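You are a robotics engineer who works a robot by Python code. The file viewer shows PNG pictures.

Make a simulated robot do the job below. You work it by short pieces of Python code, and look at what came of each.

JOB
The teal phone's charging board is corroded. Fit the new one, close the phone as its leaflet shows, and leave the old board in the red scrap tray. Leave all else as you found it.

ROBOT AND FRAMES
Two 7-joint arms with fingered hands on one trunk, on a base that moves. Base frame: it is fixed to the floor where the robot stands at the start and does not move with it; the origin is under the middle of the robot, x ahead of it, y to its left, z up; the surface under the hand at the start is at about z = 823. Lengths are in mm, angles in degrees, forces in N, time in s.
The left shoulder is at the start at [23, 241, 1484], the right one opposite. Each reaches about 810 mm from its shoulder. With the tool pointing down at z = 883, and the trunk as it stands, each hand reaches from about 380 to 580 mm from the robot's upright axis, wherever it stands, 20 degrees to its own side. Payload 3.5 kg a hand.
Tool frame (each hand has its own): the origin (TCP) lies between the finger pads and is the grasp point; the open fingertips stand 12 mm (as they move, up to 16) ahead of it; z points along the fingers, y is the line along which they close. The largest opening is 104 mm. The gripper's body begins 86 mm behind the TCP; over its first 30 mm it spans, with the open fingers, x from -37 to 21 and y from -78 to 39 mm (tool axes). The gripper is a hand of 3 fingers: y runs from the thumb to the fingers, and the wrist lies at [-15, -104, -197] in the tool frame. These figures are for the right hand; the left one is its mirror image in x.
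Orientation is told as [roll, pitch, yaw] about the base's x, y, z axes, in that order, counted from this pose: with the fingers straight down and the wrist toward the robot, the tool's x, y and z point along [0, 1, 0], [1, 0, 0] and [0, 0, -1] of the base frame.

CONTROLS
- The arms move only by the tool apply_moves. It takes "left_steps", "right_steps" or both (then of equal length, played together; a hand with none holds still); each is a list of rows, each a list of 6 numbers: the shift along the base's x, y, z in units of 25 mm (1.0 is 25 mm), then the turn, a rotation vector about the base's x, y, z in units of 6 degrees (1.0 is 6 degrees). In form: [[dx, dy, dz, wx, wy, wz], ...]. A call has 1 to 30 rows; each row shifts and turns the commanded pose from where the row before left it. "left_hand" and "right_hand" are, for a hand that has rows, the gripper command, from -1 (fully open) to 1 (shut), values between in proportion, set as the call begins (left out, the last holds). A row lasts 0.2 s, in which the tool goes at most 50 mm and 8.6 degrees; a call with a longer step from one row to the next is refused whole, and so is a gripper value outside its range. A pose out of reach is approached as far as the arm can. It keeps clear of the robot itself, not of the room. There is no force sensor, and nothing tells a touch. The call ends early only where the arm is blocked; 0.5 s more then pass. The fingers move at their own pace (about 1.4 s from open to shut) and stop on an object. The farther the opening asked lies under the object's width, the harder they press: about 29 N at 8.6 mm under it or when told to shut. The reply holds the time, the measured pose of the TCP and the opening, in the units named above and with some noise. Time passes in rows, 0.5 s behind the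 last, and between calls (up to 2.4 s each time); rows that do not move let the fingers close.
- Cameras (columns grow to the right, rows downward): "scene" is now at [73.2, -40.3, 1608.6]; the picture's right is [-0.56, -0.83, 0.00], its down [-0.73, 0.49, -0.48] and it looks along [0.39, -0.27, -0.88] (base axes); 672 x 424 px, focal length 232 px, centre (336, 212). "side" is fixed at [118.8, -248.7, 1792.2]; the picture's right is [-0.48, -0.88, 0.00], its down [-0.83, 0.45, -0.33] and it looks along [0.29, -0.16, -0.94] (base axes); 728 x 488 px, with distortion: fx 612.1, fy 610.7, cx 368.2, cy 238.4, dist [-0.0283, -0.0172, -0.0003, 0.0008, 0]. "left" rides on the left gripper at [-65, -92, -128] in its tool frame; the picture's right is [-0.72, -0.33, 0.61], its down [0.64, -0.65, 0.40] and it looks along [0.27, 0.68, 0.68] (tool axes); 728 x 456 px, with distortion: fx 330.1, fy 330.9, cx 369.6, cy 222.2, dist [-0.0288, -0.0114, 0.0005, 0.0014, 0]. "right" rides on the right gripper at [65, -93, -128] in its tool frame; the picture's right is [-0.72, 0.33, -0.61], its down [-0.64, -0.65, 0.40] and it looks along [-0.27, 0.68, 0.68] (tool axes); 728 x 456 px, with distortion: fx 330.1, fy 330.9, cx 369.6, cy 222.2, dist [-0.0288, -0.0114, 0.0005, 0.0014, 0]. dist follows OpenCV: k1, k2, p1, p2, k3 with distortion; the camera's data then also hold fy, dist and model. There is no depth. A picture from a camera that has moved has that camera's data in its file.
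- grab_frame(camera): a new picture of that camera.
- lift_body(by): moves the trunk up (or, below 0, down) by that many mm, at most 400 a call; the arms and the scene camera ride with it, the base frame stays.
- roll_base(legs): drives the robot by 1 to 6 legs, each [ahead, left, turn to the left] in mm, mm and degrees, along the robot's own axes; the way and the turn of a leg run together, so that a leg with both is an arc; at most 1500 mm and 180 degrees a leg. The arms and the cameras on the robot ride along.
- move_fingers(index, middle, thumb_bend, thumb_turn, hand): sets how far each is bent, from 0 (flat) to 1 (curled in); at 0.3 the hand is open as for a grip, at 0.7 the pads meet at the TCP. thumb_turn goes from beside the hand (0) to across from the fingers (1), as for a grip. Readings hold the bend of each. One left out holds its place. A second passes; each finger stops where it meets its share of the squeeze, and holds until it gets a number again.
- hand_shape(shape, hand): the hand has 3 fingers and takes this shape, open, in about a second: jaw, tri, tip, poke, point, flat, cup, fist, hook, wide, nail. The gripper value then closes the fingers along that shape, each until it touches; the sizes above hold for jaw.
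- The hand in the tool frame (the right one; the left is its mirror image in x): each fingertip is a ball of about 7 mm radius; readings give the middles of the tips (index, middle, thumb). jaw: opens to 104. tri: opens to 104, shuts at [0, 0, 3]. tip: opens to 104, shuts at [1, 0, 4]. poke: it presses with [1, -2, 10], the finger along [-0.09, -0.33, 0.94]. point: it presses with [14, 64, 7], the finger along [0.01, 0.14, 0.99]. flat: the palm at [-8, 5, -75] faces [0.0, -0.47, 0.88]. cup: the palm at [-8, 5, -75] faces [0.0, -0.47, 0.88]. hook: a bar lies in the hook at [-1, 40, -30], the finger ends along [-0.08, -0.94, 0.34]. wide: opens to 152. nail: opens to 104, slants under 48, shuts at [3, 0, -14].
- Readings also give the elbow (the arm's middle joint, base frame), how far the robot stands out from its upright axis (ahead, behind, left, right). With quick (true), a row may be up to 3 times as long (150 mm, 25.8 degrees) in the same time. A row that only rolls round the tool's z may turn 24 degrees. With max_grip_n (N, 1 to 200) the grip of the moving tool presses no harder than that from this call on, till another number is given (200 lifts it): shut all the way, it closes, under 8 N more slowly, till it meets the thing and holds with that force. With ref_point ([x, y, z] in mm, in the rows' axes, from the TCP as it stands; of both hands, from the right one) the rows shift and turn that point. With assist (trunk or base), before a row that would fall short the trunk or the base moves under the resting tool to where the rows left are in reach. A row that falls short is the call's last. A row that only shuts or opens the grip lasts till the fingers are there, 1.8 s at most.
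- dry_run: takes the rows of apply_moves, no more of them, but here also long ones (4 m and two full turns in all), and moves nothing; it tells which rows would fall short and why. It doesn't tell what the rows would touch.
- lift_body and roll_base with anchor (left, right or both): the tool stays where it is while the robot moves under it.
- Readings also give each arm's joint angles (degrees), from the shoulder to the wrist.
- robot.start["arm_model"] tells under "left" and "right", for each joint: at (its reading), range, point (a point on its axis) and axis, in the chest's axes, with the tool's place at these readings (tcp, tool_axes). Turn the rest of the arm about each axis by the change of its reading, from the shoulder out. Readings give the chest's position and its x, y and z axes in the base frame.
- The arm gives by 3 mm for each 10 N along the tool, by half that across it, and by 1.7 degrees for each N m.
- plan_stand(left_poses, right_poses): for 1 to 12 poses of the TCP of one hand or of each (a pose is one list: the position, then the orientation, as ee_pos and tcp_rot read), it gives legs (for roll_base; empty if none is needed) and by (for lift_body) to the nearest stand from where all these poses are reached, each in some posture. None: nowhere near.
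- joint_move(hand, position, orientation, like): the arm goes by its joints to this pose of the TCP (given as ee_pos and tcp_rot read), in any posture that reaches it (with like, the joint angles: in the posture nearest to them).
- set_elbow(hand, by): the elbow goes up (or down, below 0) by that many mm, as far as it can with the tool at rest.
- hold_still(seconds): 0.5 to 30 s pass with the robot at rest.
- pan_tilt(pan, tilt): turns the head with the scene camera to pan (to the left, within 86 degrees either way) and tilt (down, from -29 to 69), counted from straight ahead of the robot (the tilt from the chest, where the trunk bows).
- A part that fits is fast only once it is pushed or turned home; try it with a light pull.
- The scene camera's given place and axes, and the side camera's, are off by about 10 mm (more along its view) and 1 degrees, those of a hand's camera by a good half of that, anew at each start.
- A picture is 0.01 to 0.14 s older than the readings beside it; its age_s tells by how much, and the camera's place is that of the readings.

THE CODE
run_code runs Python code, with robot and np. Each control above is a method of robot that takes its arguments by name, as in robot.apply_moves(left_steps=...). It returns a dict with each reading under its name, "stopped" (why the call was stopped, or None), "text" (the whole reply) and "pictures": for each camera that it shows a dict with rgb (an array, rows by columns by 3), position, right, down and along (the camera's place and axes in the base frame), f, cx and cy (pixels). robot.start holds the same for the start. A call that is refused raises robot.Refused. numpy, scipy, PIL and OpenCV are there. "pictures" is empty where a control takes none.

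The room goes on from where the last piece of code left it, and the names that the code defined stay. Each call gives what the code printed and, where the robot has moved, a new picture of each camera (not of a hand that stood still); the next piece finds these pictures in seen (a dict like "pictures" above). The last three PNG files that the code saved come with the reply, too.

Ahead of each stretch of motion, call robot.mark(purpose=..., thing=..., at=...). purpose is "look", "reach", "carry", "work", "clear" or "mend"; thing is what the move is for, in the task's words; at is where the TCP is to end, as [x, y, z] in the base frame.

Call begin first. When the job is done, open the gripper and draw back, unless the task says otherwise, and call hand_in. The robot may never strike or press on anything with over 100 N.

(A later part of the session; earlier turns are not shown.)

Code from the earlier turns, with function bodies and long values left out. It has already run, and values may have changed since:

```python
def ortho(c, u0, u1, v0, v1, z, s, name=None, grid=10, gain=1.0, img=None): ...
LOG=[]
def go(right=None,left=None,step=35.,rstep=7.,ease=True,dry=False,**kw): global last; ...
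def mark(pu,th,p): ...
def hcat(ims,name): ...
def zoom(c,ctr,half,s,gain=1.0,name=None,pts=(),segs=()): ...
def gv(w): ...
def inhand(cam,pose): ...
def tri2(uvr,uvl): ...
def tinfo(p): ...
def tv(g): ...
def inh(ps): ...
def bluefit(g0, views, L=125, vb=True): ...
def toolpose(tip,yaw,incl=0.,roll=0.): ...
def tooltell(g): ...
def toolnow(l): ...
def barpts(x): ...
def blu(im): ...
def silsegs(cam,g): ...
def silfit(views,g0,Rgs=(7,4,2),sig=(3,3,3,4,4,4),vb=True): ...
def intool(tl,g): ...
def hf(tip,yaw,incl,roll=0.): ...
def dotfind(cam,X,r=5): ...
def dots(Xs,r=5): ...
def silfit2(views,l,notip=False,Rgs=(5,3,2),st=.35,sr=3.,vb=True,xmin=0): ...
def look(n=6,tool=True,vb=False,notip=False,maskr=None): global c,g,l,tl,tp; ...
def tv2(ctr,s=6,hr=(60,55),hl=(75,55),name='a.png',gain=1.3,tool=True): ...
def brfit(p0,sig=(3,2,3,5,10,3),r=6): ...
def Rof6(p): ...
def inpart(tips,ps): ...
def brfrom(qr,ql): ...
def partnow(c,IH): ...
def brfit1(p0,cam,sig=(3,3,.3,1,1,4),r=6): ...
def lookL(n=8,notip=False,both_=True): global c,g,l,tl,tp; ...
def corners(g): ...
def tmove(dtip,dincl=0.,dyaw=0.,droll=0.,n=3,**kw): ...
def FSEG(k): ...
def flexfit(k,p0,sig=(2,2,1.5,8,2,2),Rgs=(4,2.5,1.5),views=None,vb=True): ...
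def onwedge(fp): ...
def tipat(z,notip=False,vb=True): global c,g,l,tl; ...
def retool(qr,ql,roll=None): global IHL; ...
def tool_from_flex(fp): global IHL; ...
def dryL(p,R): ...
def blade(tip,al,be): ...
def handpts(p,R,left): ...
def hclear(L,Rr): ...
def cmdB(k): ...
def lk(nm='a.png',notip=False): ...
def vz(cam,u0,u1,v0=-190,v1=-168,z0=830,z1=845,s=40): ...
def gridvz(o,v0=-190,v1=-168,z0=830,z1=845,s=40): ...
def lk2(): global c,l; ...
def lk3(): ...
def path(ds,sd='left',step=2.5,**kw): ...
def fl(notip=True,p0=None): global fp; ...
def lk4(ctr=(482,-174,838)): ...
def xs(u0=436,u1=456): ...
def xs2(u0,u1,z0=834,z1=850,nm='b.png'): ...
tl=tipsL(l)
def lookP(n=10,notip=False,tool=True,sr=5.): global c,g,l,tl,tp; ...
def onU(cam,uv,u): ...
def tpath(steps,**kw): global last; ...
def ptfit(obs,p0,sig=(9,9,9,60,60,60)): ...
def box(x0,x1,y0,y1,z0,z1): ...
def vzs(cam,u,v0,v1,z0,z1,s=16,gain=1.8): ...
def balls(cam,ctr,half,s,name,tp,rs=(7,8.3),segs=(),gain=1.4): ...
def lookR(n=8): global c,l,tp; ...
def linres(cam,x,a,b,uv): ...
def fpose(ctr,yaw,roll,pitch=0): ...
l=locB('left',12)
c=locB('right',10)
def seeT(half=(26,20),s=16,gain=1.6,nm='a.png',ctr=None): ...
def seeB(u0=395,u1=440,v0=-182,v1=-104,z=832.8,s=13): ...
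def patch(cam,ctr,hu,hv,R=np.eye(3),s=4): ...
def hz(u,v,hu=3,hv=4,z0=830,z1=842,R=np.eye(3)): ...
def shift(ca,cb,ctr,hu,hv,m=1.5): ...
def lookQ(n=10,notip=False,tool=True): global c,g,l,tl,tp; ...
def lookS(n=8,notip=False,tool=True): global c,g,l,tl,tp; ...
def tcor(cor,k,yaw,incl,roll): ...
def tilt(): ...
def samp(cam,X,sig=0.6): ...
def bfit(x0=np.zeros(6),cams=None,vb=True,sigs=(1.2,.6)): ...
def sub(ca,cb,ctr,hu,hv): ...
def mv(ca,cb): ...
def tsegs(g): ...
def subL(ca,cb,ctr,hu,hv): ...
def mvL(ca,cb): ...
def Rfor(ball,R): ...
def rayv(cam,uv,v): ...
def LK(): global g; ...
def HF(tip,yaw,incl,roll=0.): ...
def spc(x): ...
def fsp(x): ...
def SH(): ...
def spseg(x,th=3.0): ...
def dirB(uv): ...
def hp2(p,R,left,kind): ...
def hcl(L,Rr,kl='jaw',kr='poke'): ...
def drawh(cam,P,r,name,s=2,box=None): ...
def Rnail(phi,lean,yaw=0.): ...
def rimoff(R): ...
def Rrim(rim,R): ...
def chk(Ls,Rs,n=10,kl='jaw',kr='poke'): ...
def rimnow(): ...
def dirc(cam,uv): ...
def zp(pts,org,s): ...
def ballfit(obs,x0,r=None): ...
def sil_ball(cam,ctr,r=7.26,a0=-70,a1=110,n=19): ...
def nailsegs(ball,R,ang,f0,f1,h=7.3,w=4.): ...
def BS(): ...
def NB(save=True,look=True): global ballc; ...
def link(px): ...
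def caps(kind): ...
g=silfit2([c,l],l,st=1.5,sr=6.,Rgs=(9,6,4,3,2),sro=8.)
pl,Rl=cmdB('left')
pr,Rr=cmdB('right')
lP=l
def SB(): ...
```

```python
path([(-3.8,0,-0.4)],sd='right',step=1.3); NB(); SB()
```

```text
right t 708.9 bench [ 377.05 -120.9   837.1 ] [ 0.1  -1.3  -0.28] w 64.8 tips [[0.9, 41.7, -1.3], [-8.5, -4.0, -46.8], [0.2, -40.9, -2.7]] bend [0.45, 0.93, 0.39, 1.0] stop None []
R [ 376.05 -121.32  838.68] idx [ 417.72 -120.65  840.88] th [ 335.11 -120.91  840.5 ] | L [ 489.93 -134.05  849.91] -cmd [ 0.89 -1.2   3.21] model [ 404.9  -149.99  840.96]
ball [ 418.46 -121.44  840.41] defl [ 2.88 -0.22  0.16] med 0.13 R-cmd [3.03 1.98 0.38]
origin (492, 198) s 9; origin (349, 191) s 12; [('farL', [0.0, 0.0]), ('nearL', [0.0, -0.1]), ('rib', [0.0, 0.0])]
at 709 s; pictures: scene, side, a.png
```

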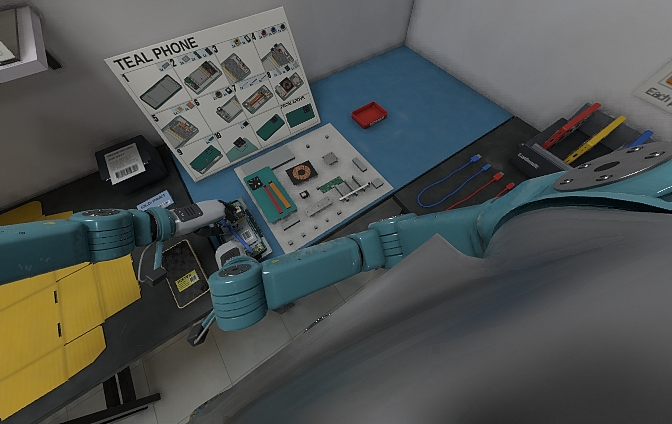

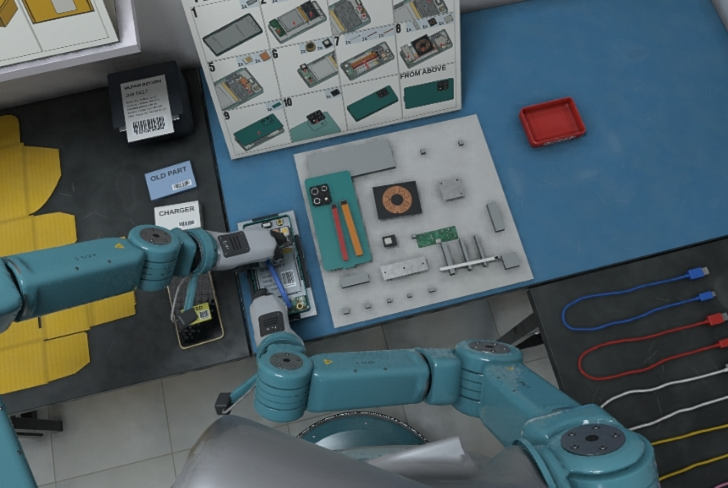

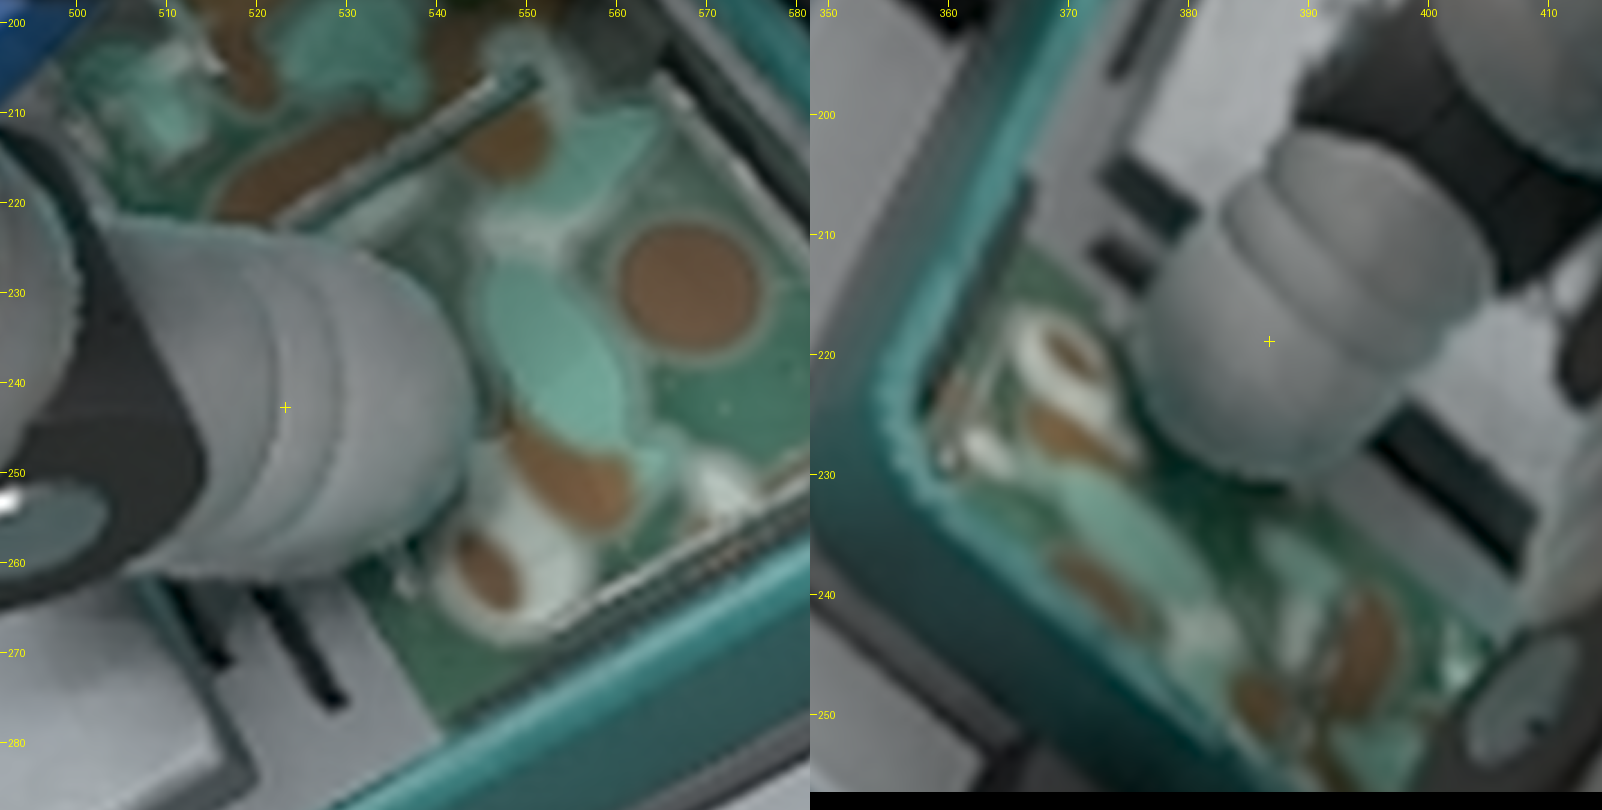

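```python
pl,Rl=cmdB('left'); pr,Rr=cmdB('right')
go(left=[(pl+[0,0,-1.0],Rl)],right=[(pr+[-1.6,0,0],Rr),(pr+[-2.0,0,8.5],Rr)],step=1.5,ease=False); NB(); SB()
```

```text
right t 711.4 bench [ 372.91 -119.72  844.4 ] [ 0.2  -1.   -0.18] w 65.0 tips [[-0.5, 38.9, -1.3], [-8.5, -4.0, -46.8], [0.2, -40.9, -2.7]] bend [0.47, 0.93, 0.39, 1.0] stop None []
left t 711.4 bench [ 490.16 -133.19  849.1 ] [  4.2   -9.7  -82.08] w 2.8 tips [[-7.2, 7.7, 4.8], [12.0, 8.0, 4.6], [-0.1, -9.4, 3.2]] bend [0.68, 0.69, 0.68, 1.0] stop None []
R [ 372.29 -121.11  845.74] idx [ 411.16 -121.83  847.67] th [ 331.35 -120.68  847.77] | L [ 489.61 -133.48  849.86] -cmd [ 0.57 -0.63  4.16] model [ 404.56 -149.33  840.89]
ball [ 411.66 -120.63  847.02] defl [-0.16  0.38 -0.08] med 0.15 R-cmd [ 1.27  2.19 -1.07]
origin (491, 198) s 9; origin (344, 192) s 12; [('farL', [0.2, 0.1]), ('nearL', [0.2, 0.1]), ('rib', [0.1, 0.1])]
at 711 s; pictures: scene, right, side, a.png
```

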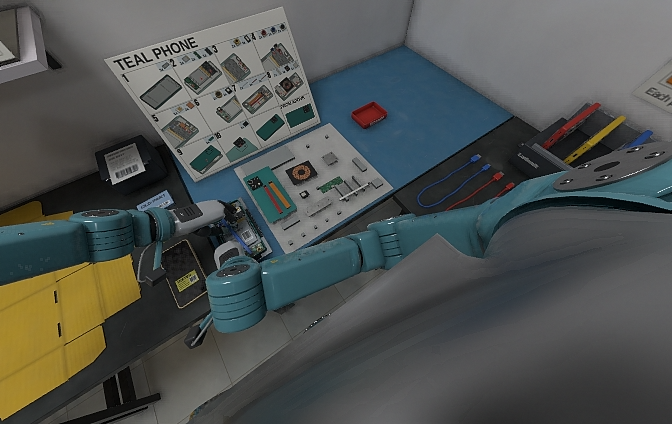

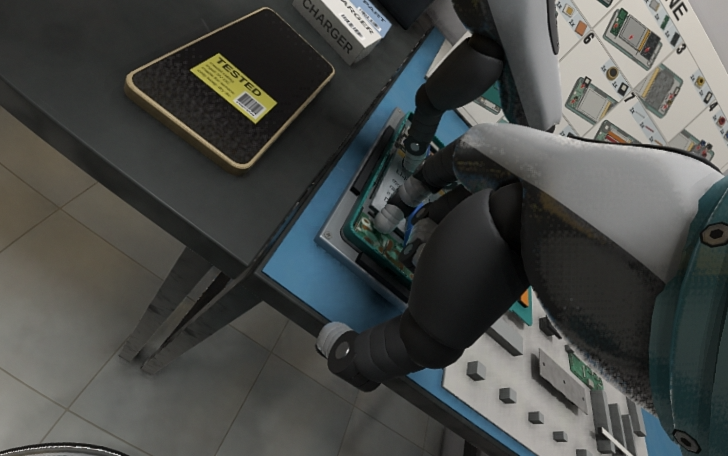

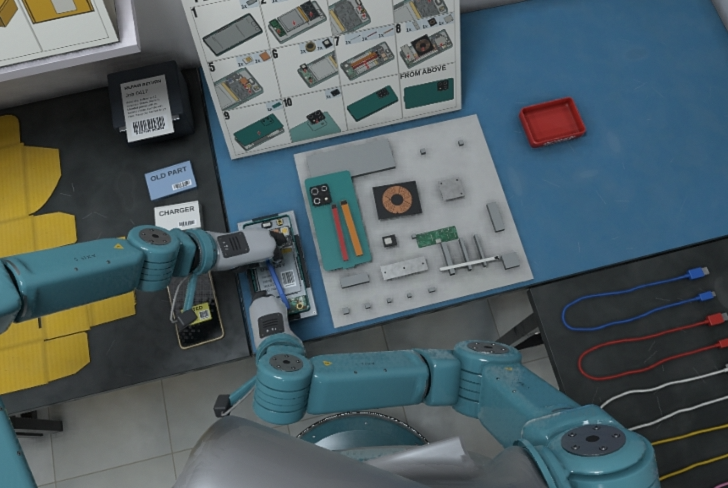

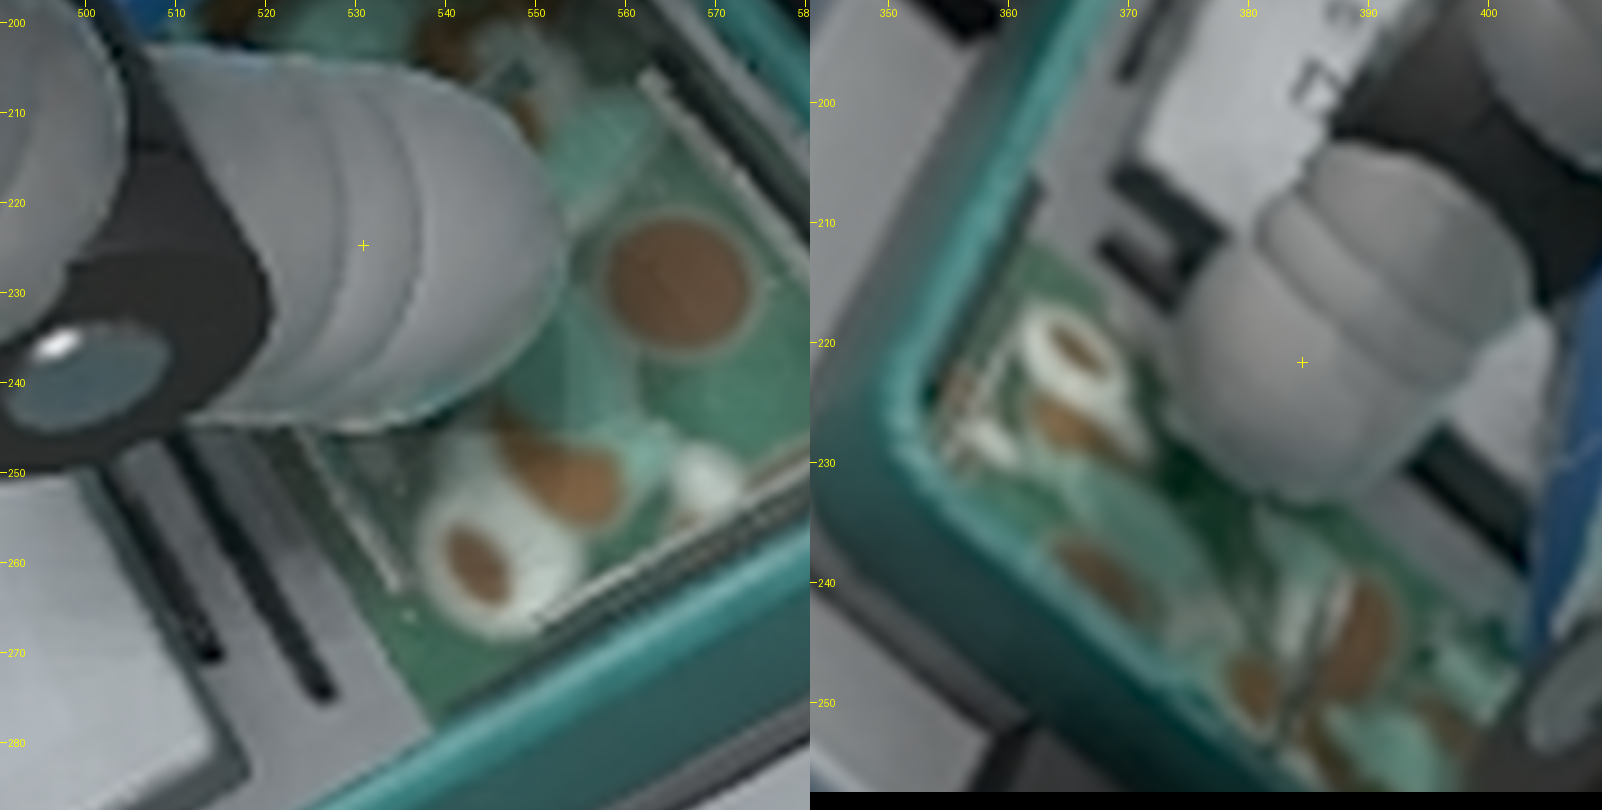

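```python
pr,Rr=cmdB('right'); pl,Rl=cmdB('left')
for d in((-25,0,12),(-35,0,12),(-35,-15,12),(-25,-40,14),(0,-90,16)):
    Rw=(pr+np.array(d,float),Rr); print(d,Rw[0].round(0),[hcl(hf((421.2,-147.5,831.8),4,i,0),Rw,'jaw','n65') for i in (34,20)])
Rw=(pr+[-30,-5,12],Rr); Lh=hf((424,-147.5,839),4,34,0); Lm=hf((420,-148,850),8,10,0)
go(left=[Lm,Lh],right=[(pr+[-15,-2,11],Rr),Rw],dry=True)
```

```text
(-25, 0, 12) [ 346. -123.  859.] [(16, array([ 408., -106.,  985.]), array([ 362., -117.,  959.])), (48, array([ 447., -114.,  977.]), array([ 378., -113.,  937.]))]
(-35, 0, 12) [ 336. -123.  859.] [(25, array([ 408., -106.,  985.]), array([ 352., -117.,  959.])), (56, array([ 447., -114.,  977.]), array([ 368., -113.,  937.]))]
(-35, -15, 12) [ 336. -138.  859.] [(27, array([ 411., -117.,  979.]), array([ 361., -126.,  949.])), (57, array([ 449., -125.,  971.]), array([ 375., -130.,  925.]))]
(-25, -40, 14) [ 346. -163.  861.] [(22, array([ 422., -158.,  953.]), array([ 385., -155.,  927.])), (45, array([ 456., -158.,  939.]), array([ 399., -159.,  903.]))]
(0, -90, 16) [ 371. -213.  863.] [(26, array([ 422., -158.,  953.]), array([ 396., -201.,  953.])), (42, array([ 467., -163.,  919.]), array([ 424., -209.,  905.]))]
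7 right hand would fall short: row 5, 6 (row 5: the arm would meet the robot's body; short by 6.0 mm and 0.0 degrees; the last pose is in reach with the trunk moved by 50.0 mm; with assist the robot looks for a place from which the rows are in reach)
left fingertips at the last pose, as now bent (base frame): [[434.0, -273.0, 887.0], [448.0, -276.0, 899.0], [444.0, -257.0, 891.0]]
right fingertips at the last pose, as now bent (base frame): [[336.0, -220.0, 859.0], [291.0, -217.0, 904.0], [258.0, -199.0, 859.0]]
at 711 s; pictures: scene, side
```

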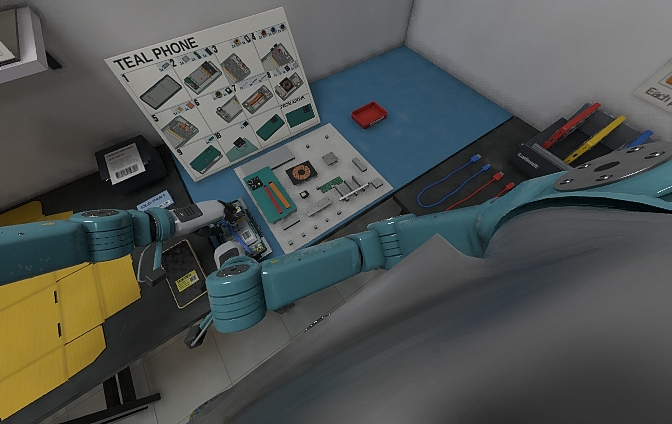

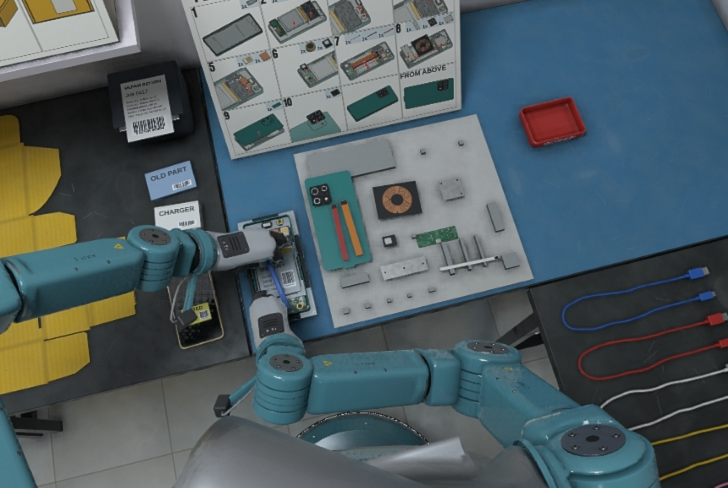

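```python
mark('reach','old charging board',Lh[0])
R1=(pr+[2,-8,20],Rr); R2=(pr+[5,-60,22],Rr); Rw=(pr+[5,-95,16],Rr)
La=hf((412,-148,846),11,1,0); Lb=hf((428,-147.5,845),7,14,0); Lh=hf((424.5,-147.5,839.5),4,34,0)
chk([cmdB('left'),La,Lb,Lh],[cmdB('right'),R1,R2,Rw],4,'jaw','n65')
go(left=[La,Lb,Lh],right=[R1,R2,Rw],step=25,rstep=6); LK(); IHL=inhand(l,g)
zoom(l,(421,-145,834),(55,45),12,gain=1.4,segs=tsegs(g),name='a.png'); zoom(c,(421,-145,836),(40,35),14,gain=1.5,segs=tsegs(g),name='b.png');
```

```text
[(36, 840, 832), (39, 847, 835), (41, 853, 839), (41, 860, 842), (41, 860, 842), (36, 861, 848), (35, 861, 855), (37, 862, 861), (37, 862, 861), (33, 860, 868), (30, 858, 874), (30, 856, 881)]
right t 713.7 bench [ 377.03 -218.97  862.7 ] [ 0.2  -1.   -0.18] w 65.0 tips [[-0.5, 38.9, -1.3], [-8.5, -4.0, -46.8], [0.2, -40.9, -2.7]] bend [0.47, 0.93, 0.39, 1.0] stop None []
left t 713.7 bench [ 493.58 -142.21  895.9 ] [ 38.4   -6.5  -93.68] w 2.0 tips [[-7.2, 6.6, 4.2], [10.3, 8.3, 3.3], [0.0, -11.5, 2.7]] bend [0.69, 0.69, 0.68, 1.0] stop None []
R [ 376.88 -218.64  862.33] idx [ 415.74 -219.33  864.3 ] th [ 335.94 -218.24  864.33] | L [ 492.8  -142.72  896.34] -cmd [1.43 0.48 1.38] model [ 426.26 -146.97  840.49]
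sil n [83, 55] med 0.21 x [ 0.59  0.03  0.22  9.96  0.79 -2.68] tool tip [ 426.42 -143.28  839.08] yaw 0.8 incl 35.3 roll 6.5
[[426.2, -146.8, 839.5], [426.7, -139.8, 838.7]] inhand [-87.57  -1.57   3.76]
bg [-0.38  6.22] {'far': [-1.79, -2.78], 'mid': [5.18, 5.89], 'near': [-2.33, -8.69], 'spk': [2.02, 9.58], 'mot': [-8.24, -13.21]}
origin (486, 122) s 12; origin (233, 126) s 14;
at 714 s; pictures: scene, right, left, side, a.png, b.png
```

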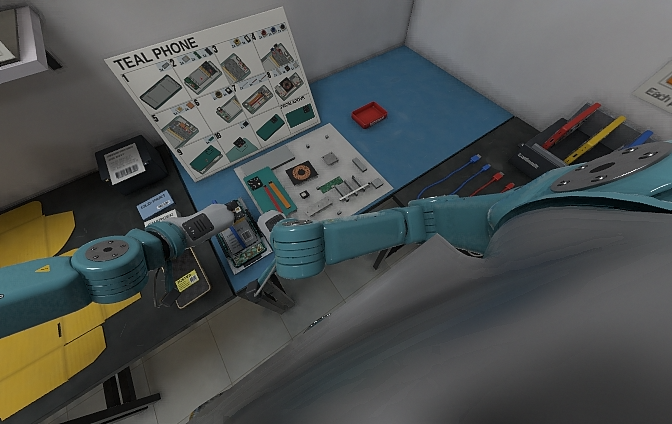

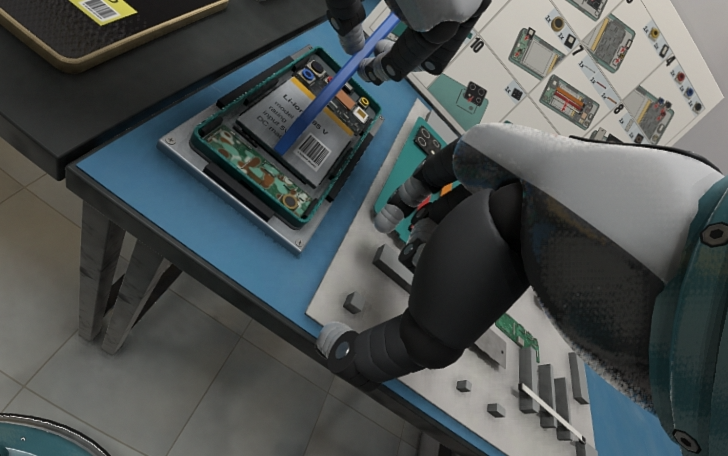

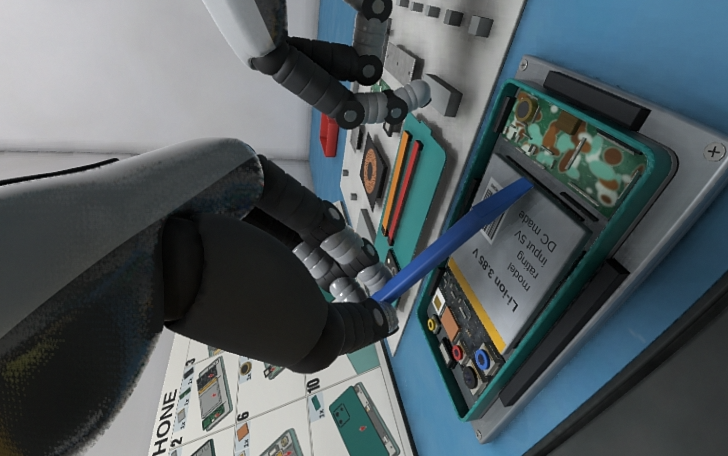

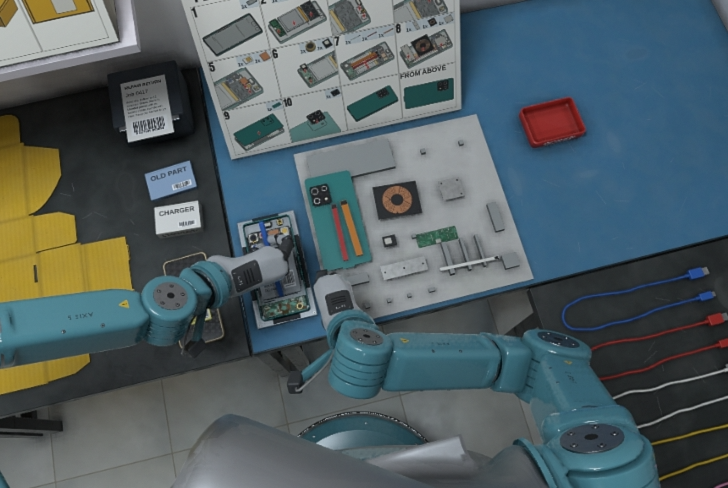

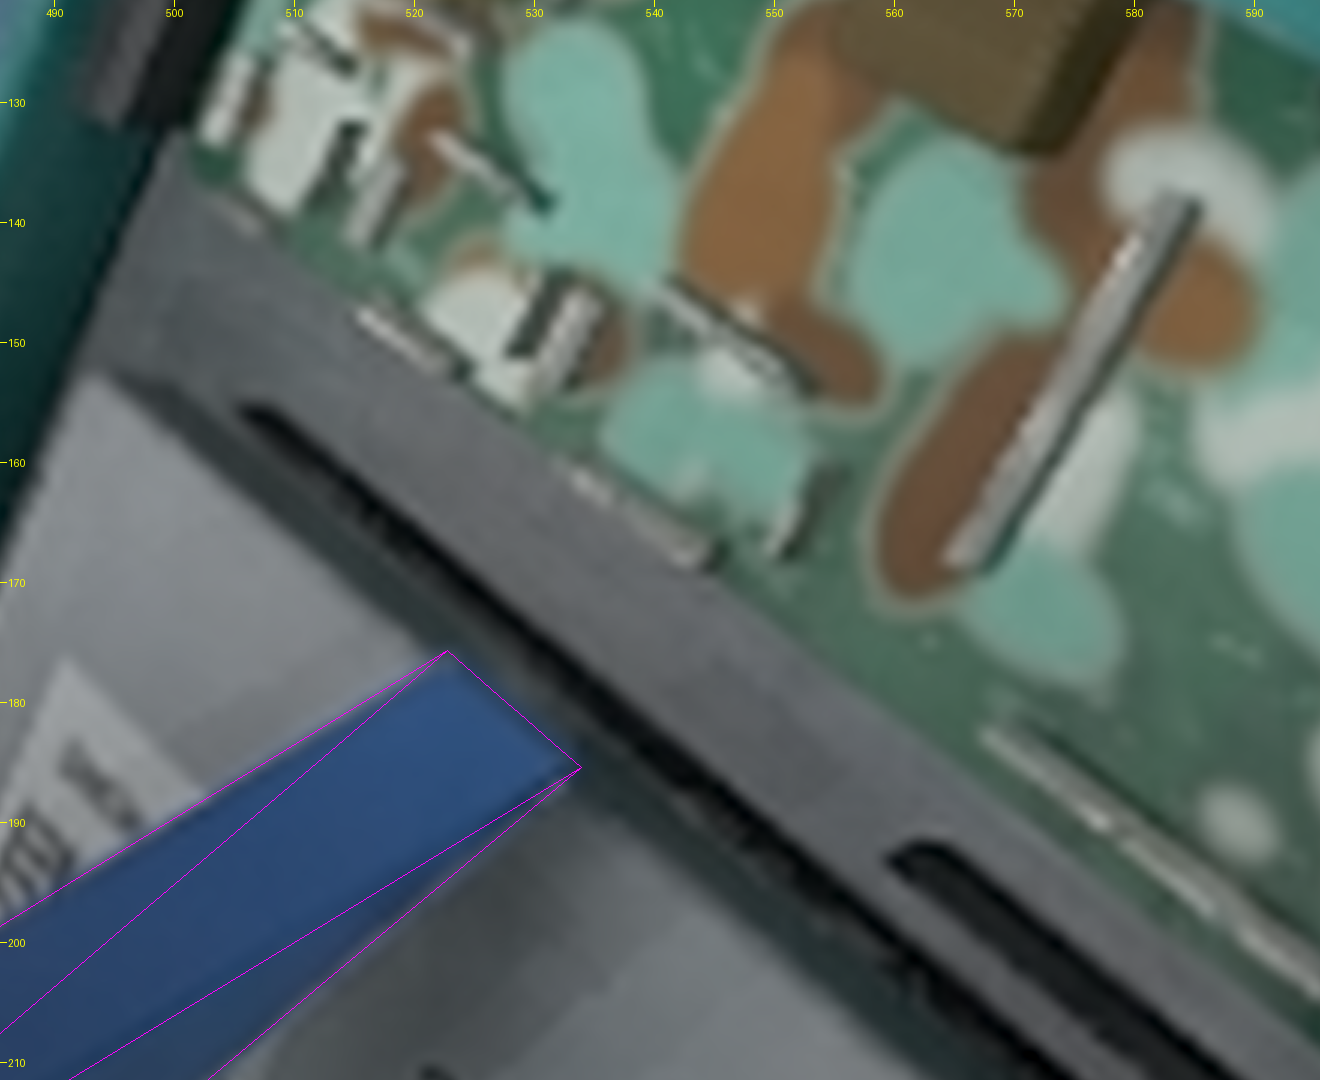

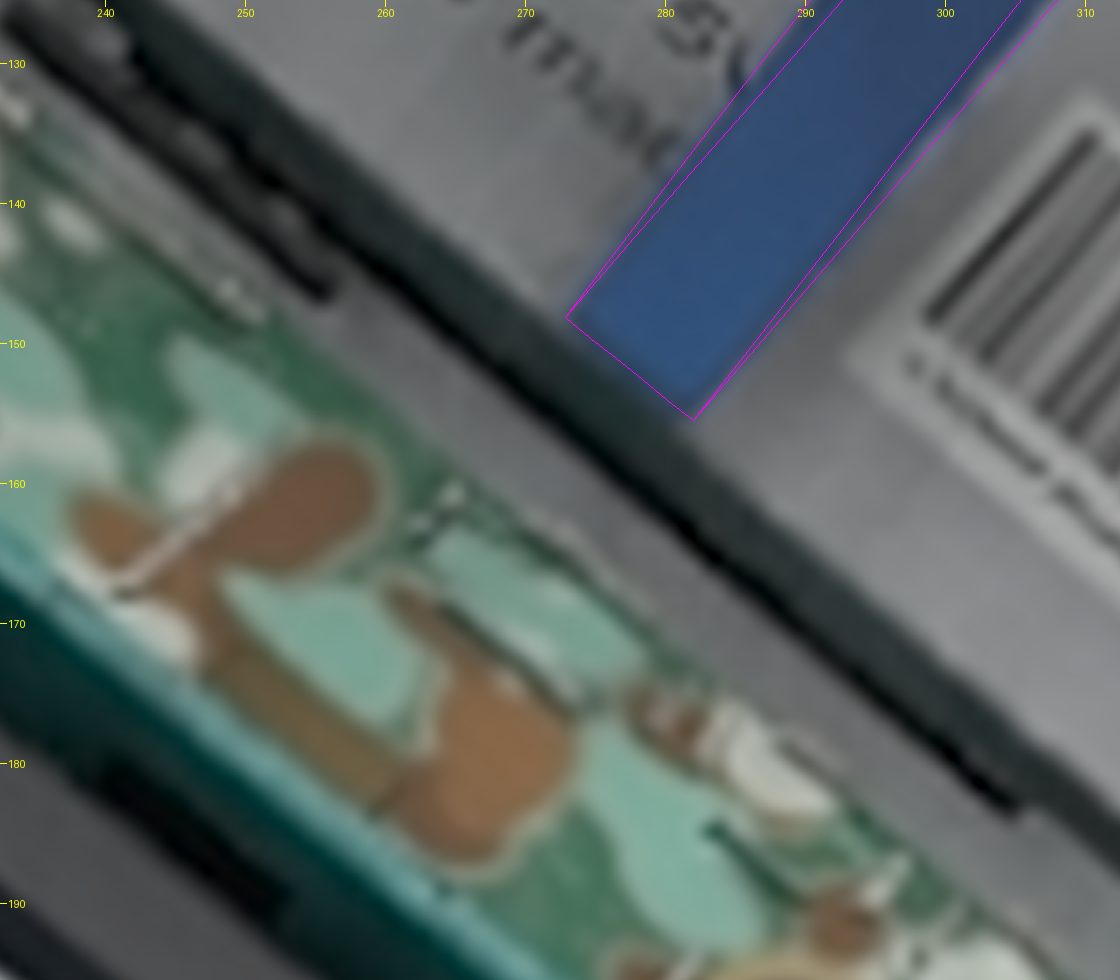

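```python
lP=l; cP=c
mark('work','old charging board',(490,-143,888))
tpath([((-3.3,-1.0,-3.0),-0.8,0,-3,2),((-0.9,-0.6,-4.0),-0.7,0,-2.5,3)]); 
def LK():
    global g
    lookS(tool=False); g=silfit2([c,l],l,st=1.5,sr=6.,Rgs=(9,6,4,3,2),sro=8.); print(corners(g).round(1).tolist(),'inhand',inhand(l,g)[0].round(2))
def SB():
    o={}
    for nm,ctr,hu,hv in(('farL',(416,-114,832.7),3,3),('farM',(414,-138,832.7),4,4),('farR',(412,-156,832.7),4,4),('nearL',(404,-120,832.7),3,5),('rib',(426,-116,833),3,3)):
        o[nm]=(shift(lP,l,ctr,hu,hv,3)[0].round(2).tolist(),shift(cP,c,ctr,hu,hv,3)[0].round(2).tolist())
    print(o)
def ZZ(): hcat([zoom(l,(419,-143,834),(40,40),10,gain=1.4,segs=tsegs(g)),zoom(c,(419,-143,834),(28,28),14,gain=1.5)],'a.png')
LK(); SB(); ZZ()
```

```text
left t 715.0 bench [ 489.29 -145.93  887.5 ] [ 36.6   -2.1  -90.78] w 2.0 tips [[-7.2, 6.6, 4.2], [10.5, 6.6, 3.6], [0.0, -11.5, 2.7]] bend [0.69, 0.7, 0.68, 1.0] stop None []
R [ 376.8  -218.23  862.46] idx [ 415.67 -218.91  864.44] th [ 335.86 -217.85  864.44] | L [ 489.93 -145.48  887.52] -cmd [1.24 0.09 1.39] model [ 421.84 -144.93  832.31]
sil n [80, 60] med 0.26 x [-0.26  0.02 -0.14  4.79 -0.31  0.38] tool tip [ 421.8  -145.84  832.83] yaw 1.0 incl 33.3 roll 6.3
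[[421.6, -149.4, 833.2], [422.0, -142.3, 832.4]] inhand [-87.3   -0.65   3.36]
{'farL': ([-0.1, 0.1], [0.0, -0.1]), 'farM': ([-0.2, 0.1], [-0.2, 0.1]), 'farR': ([-0.2, 0.0], [-0.1, 0.0]), 'nearL': ([-0.2, 0.0], [0.0, 0.2]), 'rib': ([-0.1, -0.1], [-0.1, 0.0])}
origin (492, 137) s 10; origin (240, 135) s 14;
at 715 s; pictures: scene, left, side, a.png
```

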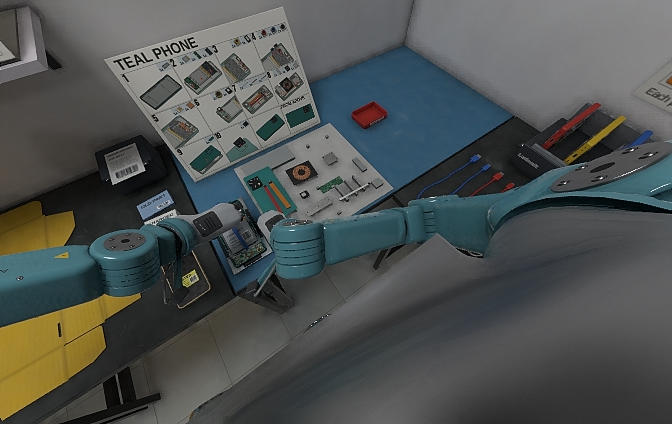

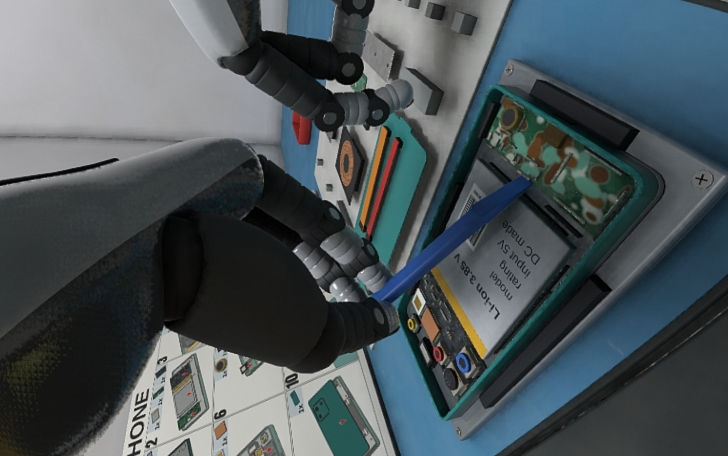

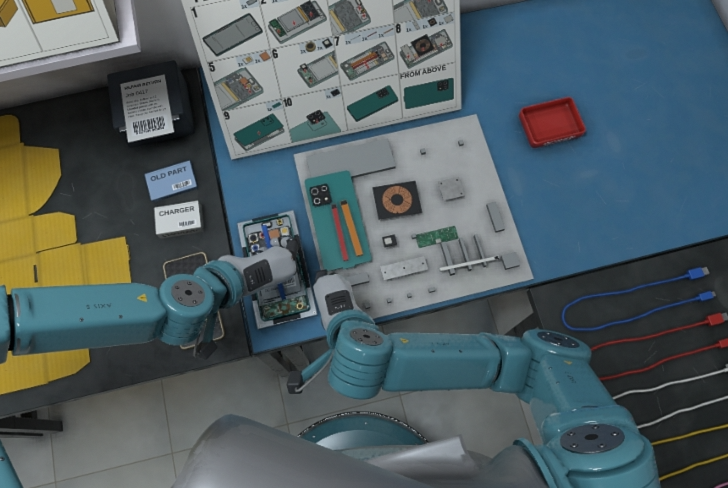

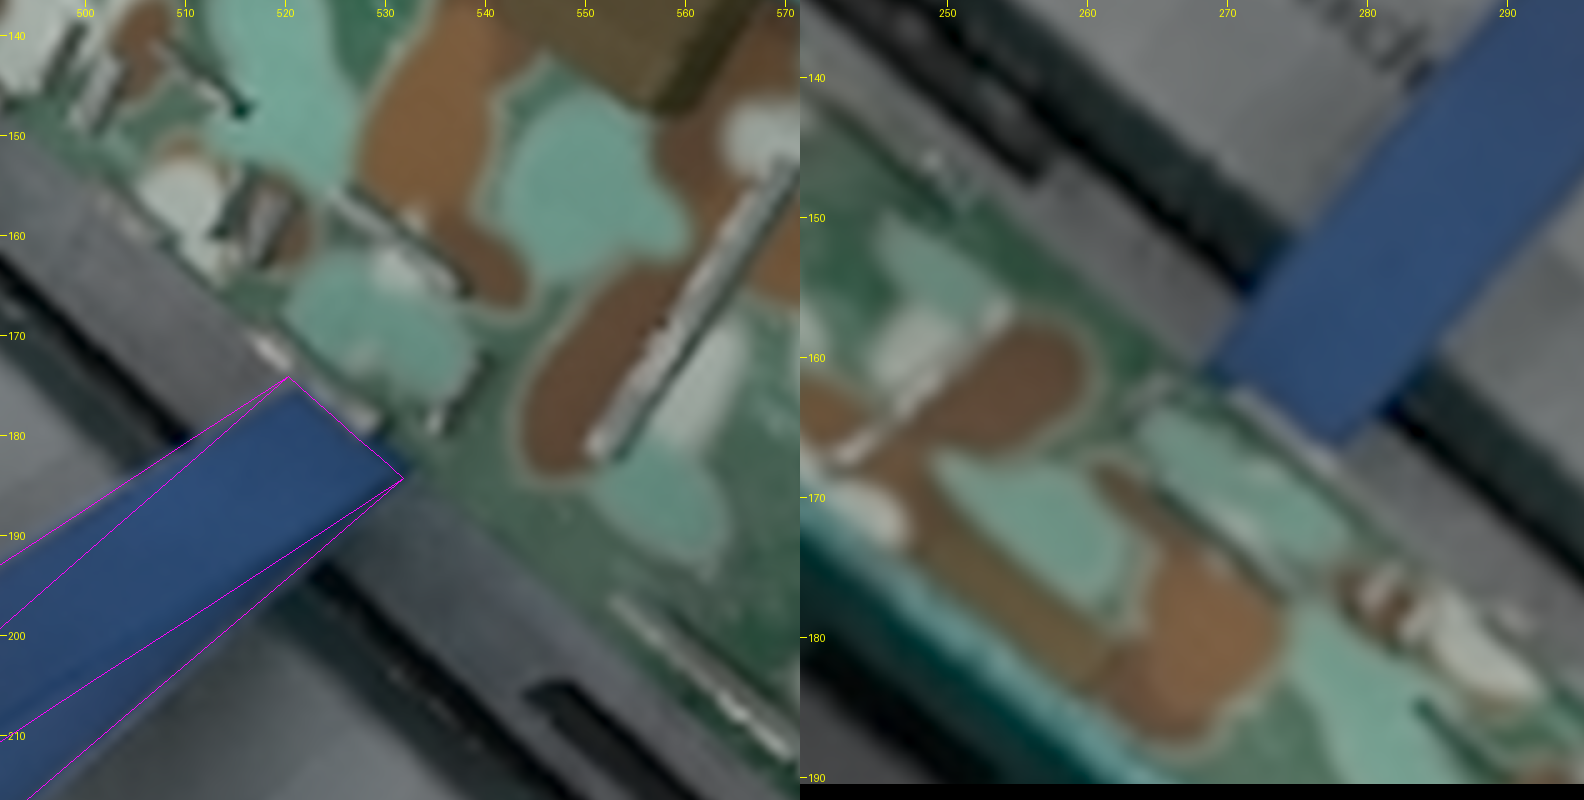

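```python
path([(0.2,0,-1.6),(-1.8,0,-1.2)],step=0.9); LK(); SB(); ZZ()
```

```text
left t 716.3 bench [ 489.54 -145.35  886.7 ] [ 36.8   -2.1  -90.78] w 2.0 tips [[-7.2, 6.6, 4.2], [10.7, 7.6, 3.8], [0.0, -11.5, 2.7]] bend [0.69, 0.69, 0.68, 1.0] stop None []
R [ 377.01 -218.41  862.31] idx [ 415.88 -219.09  864.28] th [ 336.07 -218.02  864.3 ] | L [ 490.17 -146.25  885.65] -cmd [ 3.08 -0.67  2.33] model [ 422.15 -145.69  830.36]
sil n [80, 60] med 0.26 x [-0.95  0.05 -0.25  4.76 -1.4   0.18] tool tip [ 421.72 -146.14  832.61] yaw 0.6 incl 32.3 roll 6.2
[[421.5, -149.7, 833.0], [421.9, -142.6, 832.2]] inhand [-86.57  -1.03   1.72]
{'farL': ([-0.4, 0.1], [-0.3, 0.0]), 'farM': ([-0.4, 0.1], [-0.3, 0.0]), 'farR': ([-0.4, 0.0], [-0.4, 0.0]), 'nearL': ([-0.4, 0.0], [-0.2, 0.1]), 'rib': ([-0.4, -0.1], [-0.3, 0.1])}
origin (490, 137) s 10; origin (240, 135) s 14;
at 716 s; pictures: scene, side, a.png
```

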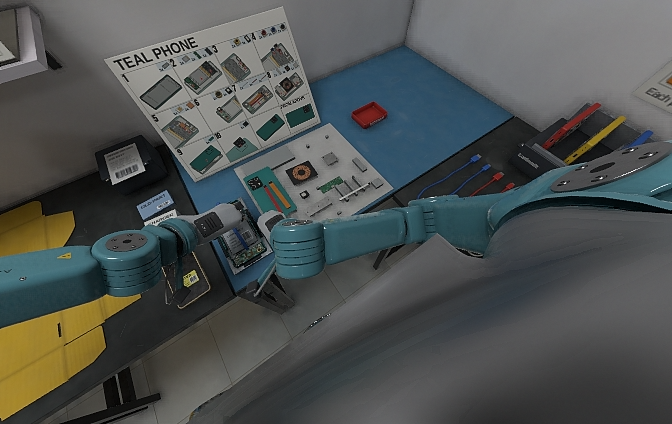

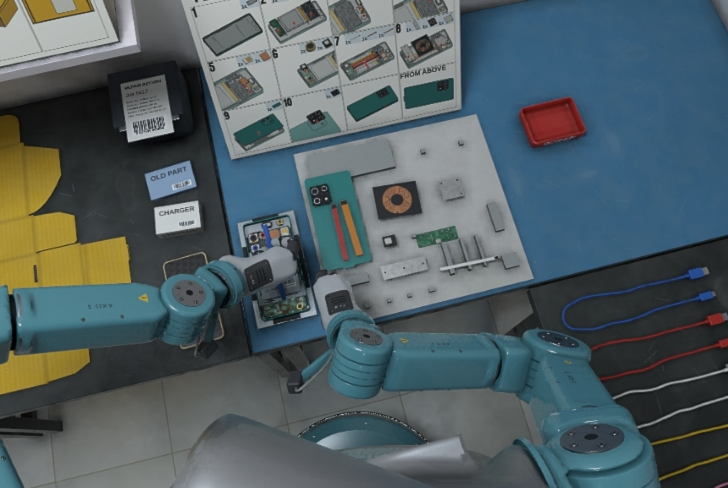

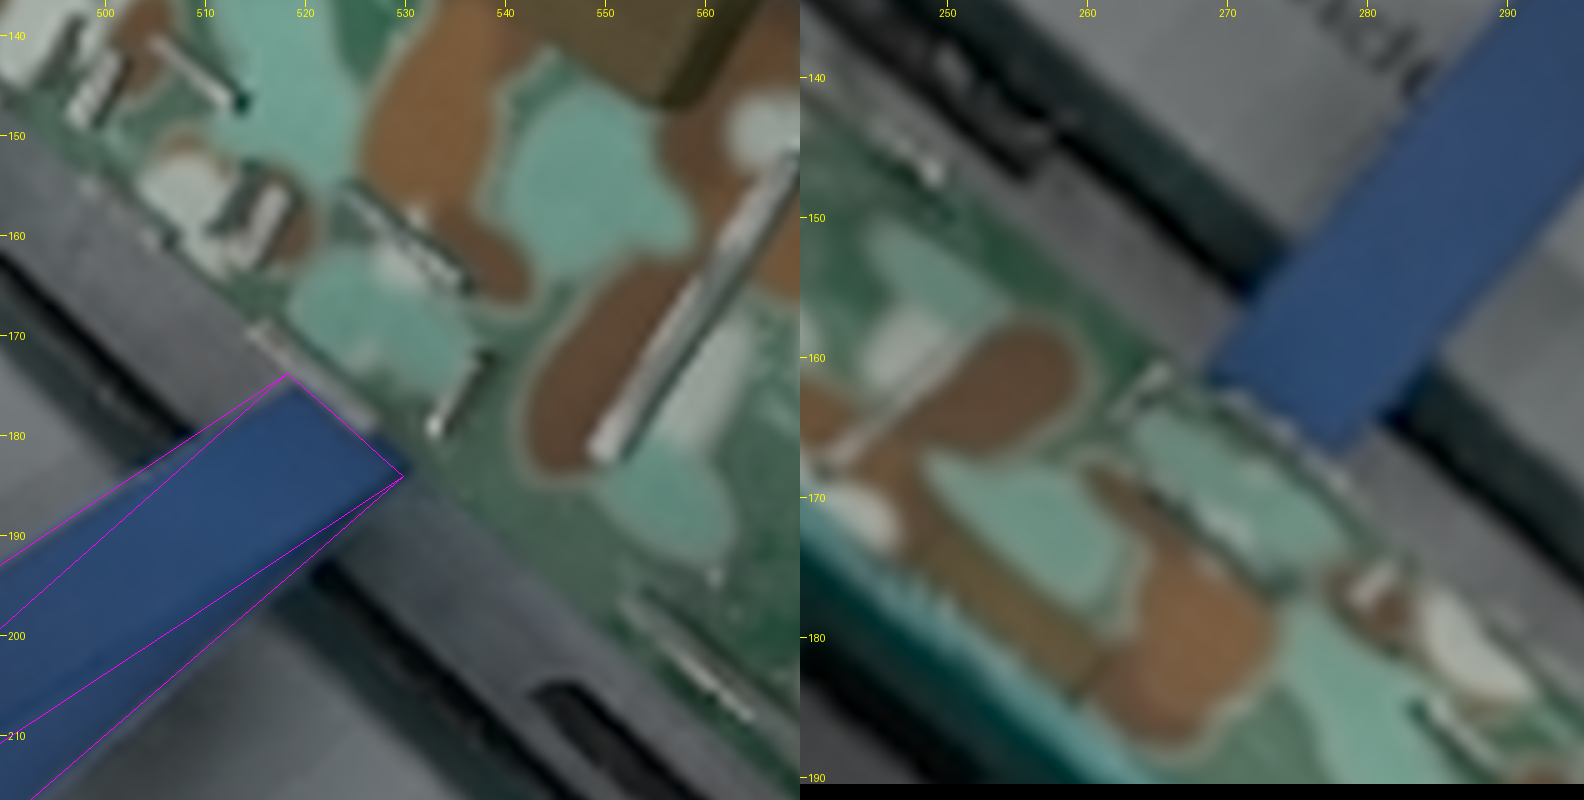

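```python
tpath([((0,0,0.6),-8,0,0,6)]); LK(); SB(); ZZ()
```

```text
left t 717.8 bench [ 495.88 -145.84  875.  ] [ 28.8   -2.2  -90.48] w 2.0 tips [[-7.2, 6.6, 4.2], [10.7, 7.6, 3.8], [0.0, -11.5, 2.7]] bend [0.69, 0.69, 0.68, 1.0] stop None []
R [ 376.97 -218.36  862.37] idx [ 415.84 -219.04  864.34] th [ 336.03 -217.98  864.36] | L [ 496.48 -145.93  875.81] -cmd [ 2.4  -0.46  1.91] model [ 421.59 -145.33  830.25]
sil n [89, 58] med 0.21 x [-0.99  0.18 -0.54  5.32 -1.84  0.23] tool tip [ 421.3  -145.97  832.98] yaw 0.5 incl 24.0 roll 7.0
[[421.1, -149.5, 833.4], [421.5, -142.5, 832.5]] inhand [-86.51  -0.83   1.26]
{'farL': ([-0.3, 0.1], [-0.3, 0.1]), 'farM': ([-0.4, 0.1], [-0.2, 0.1]), 'farR': ([-0.4, 0.1], [-0.3, 0.1]), 'nearL': ([-0.3, 0.0], [-0.3, 0.1]), 'rib': ([-0.2, -0.1], [-0.3, 0.0])}
origin (489, 137) s 10; origin (240, 135) s 14;
at 718 s; pictures: scene, left, side, a.png
```

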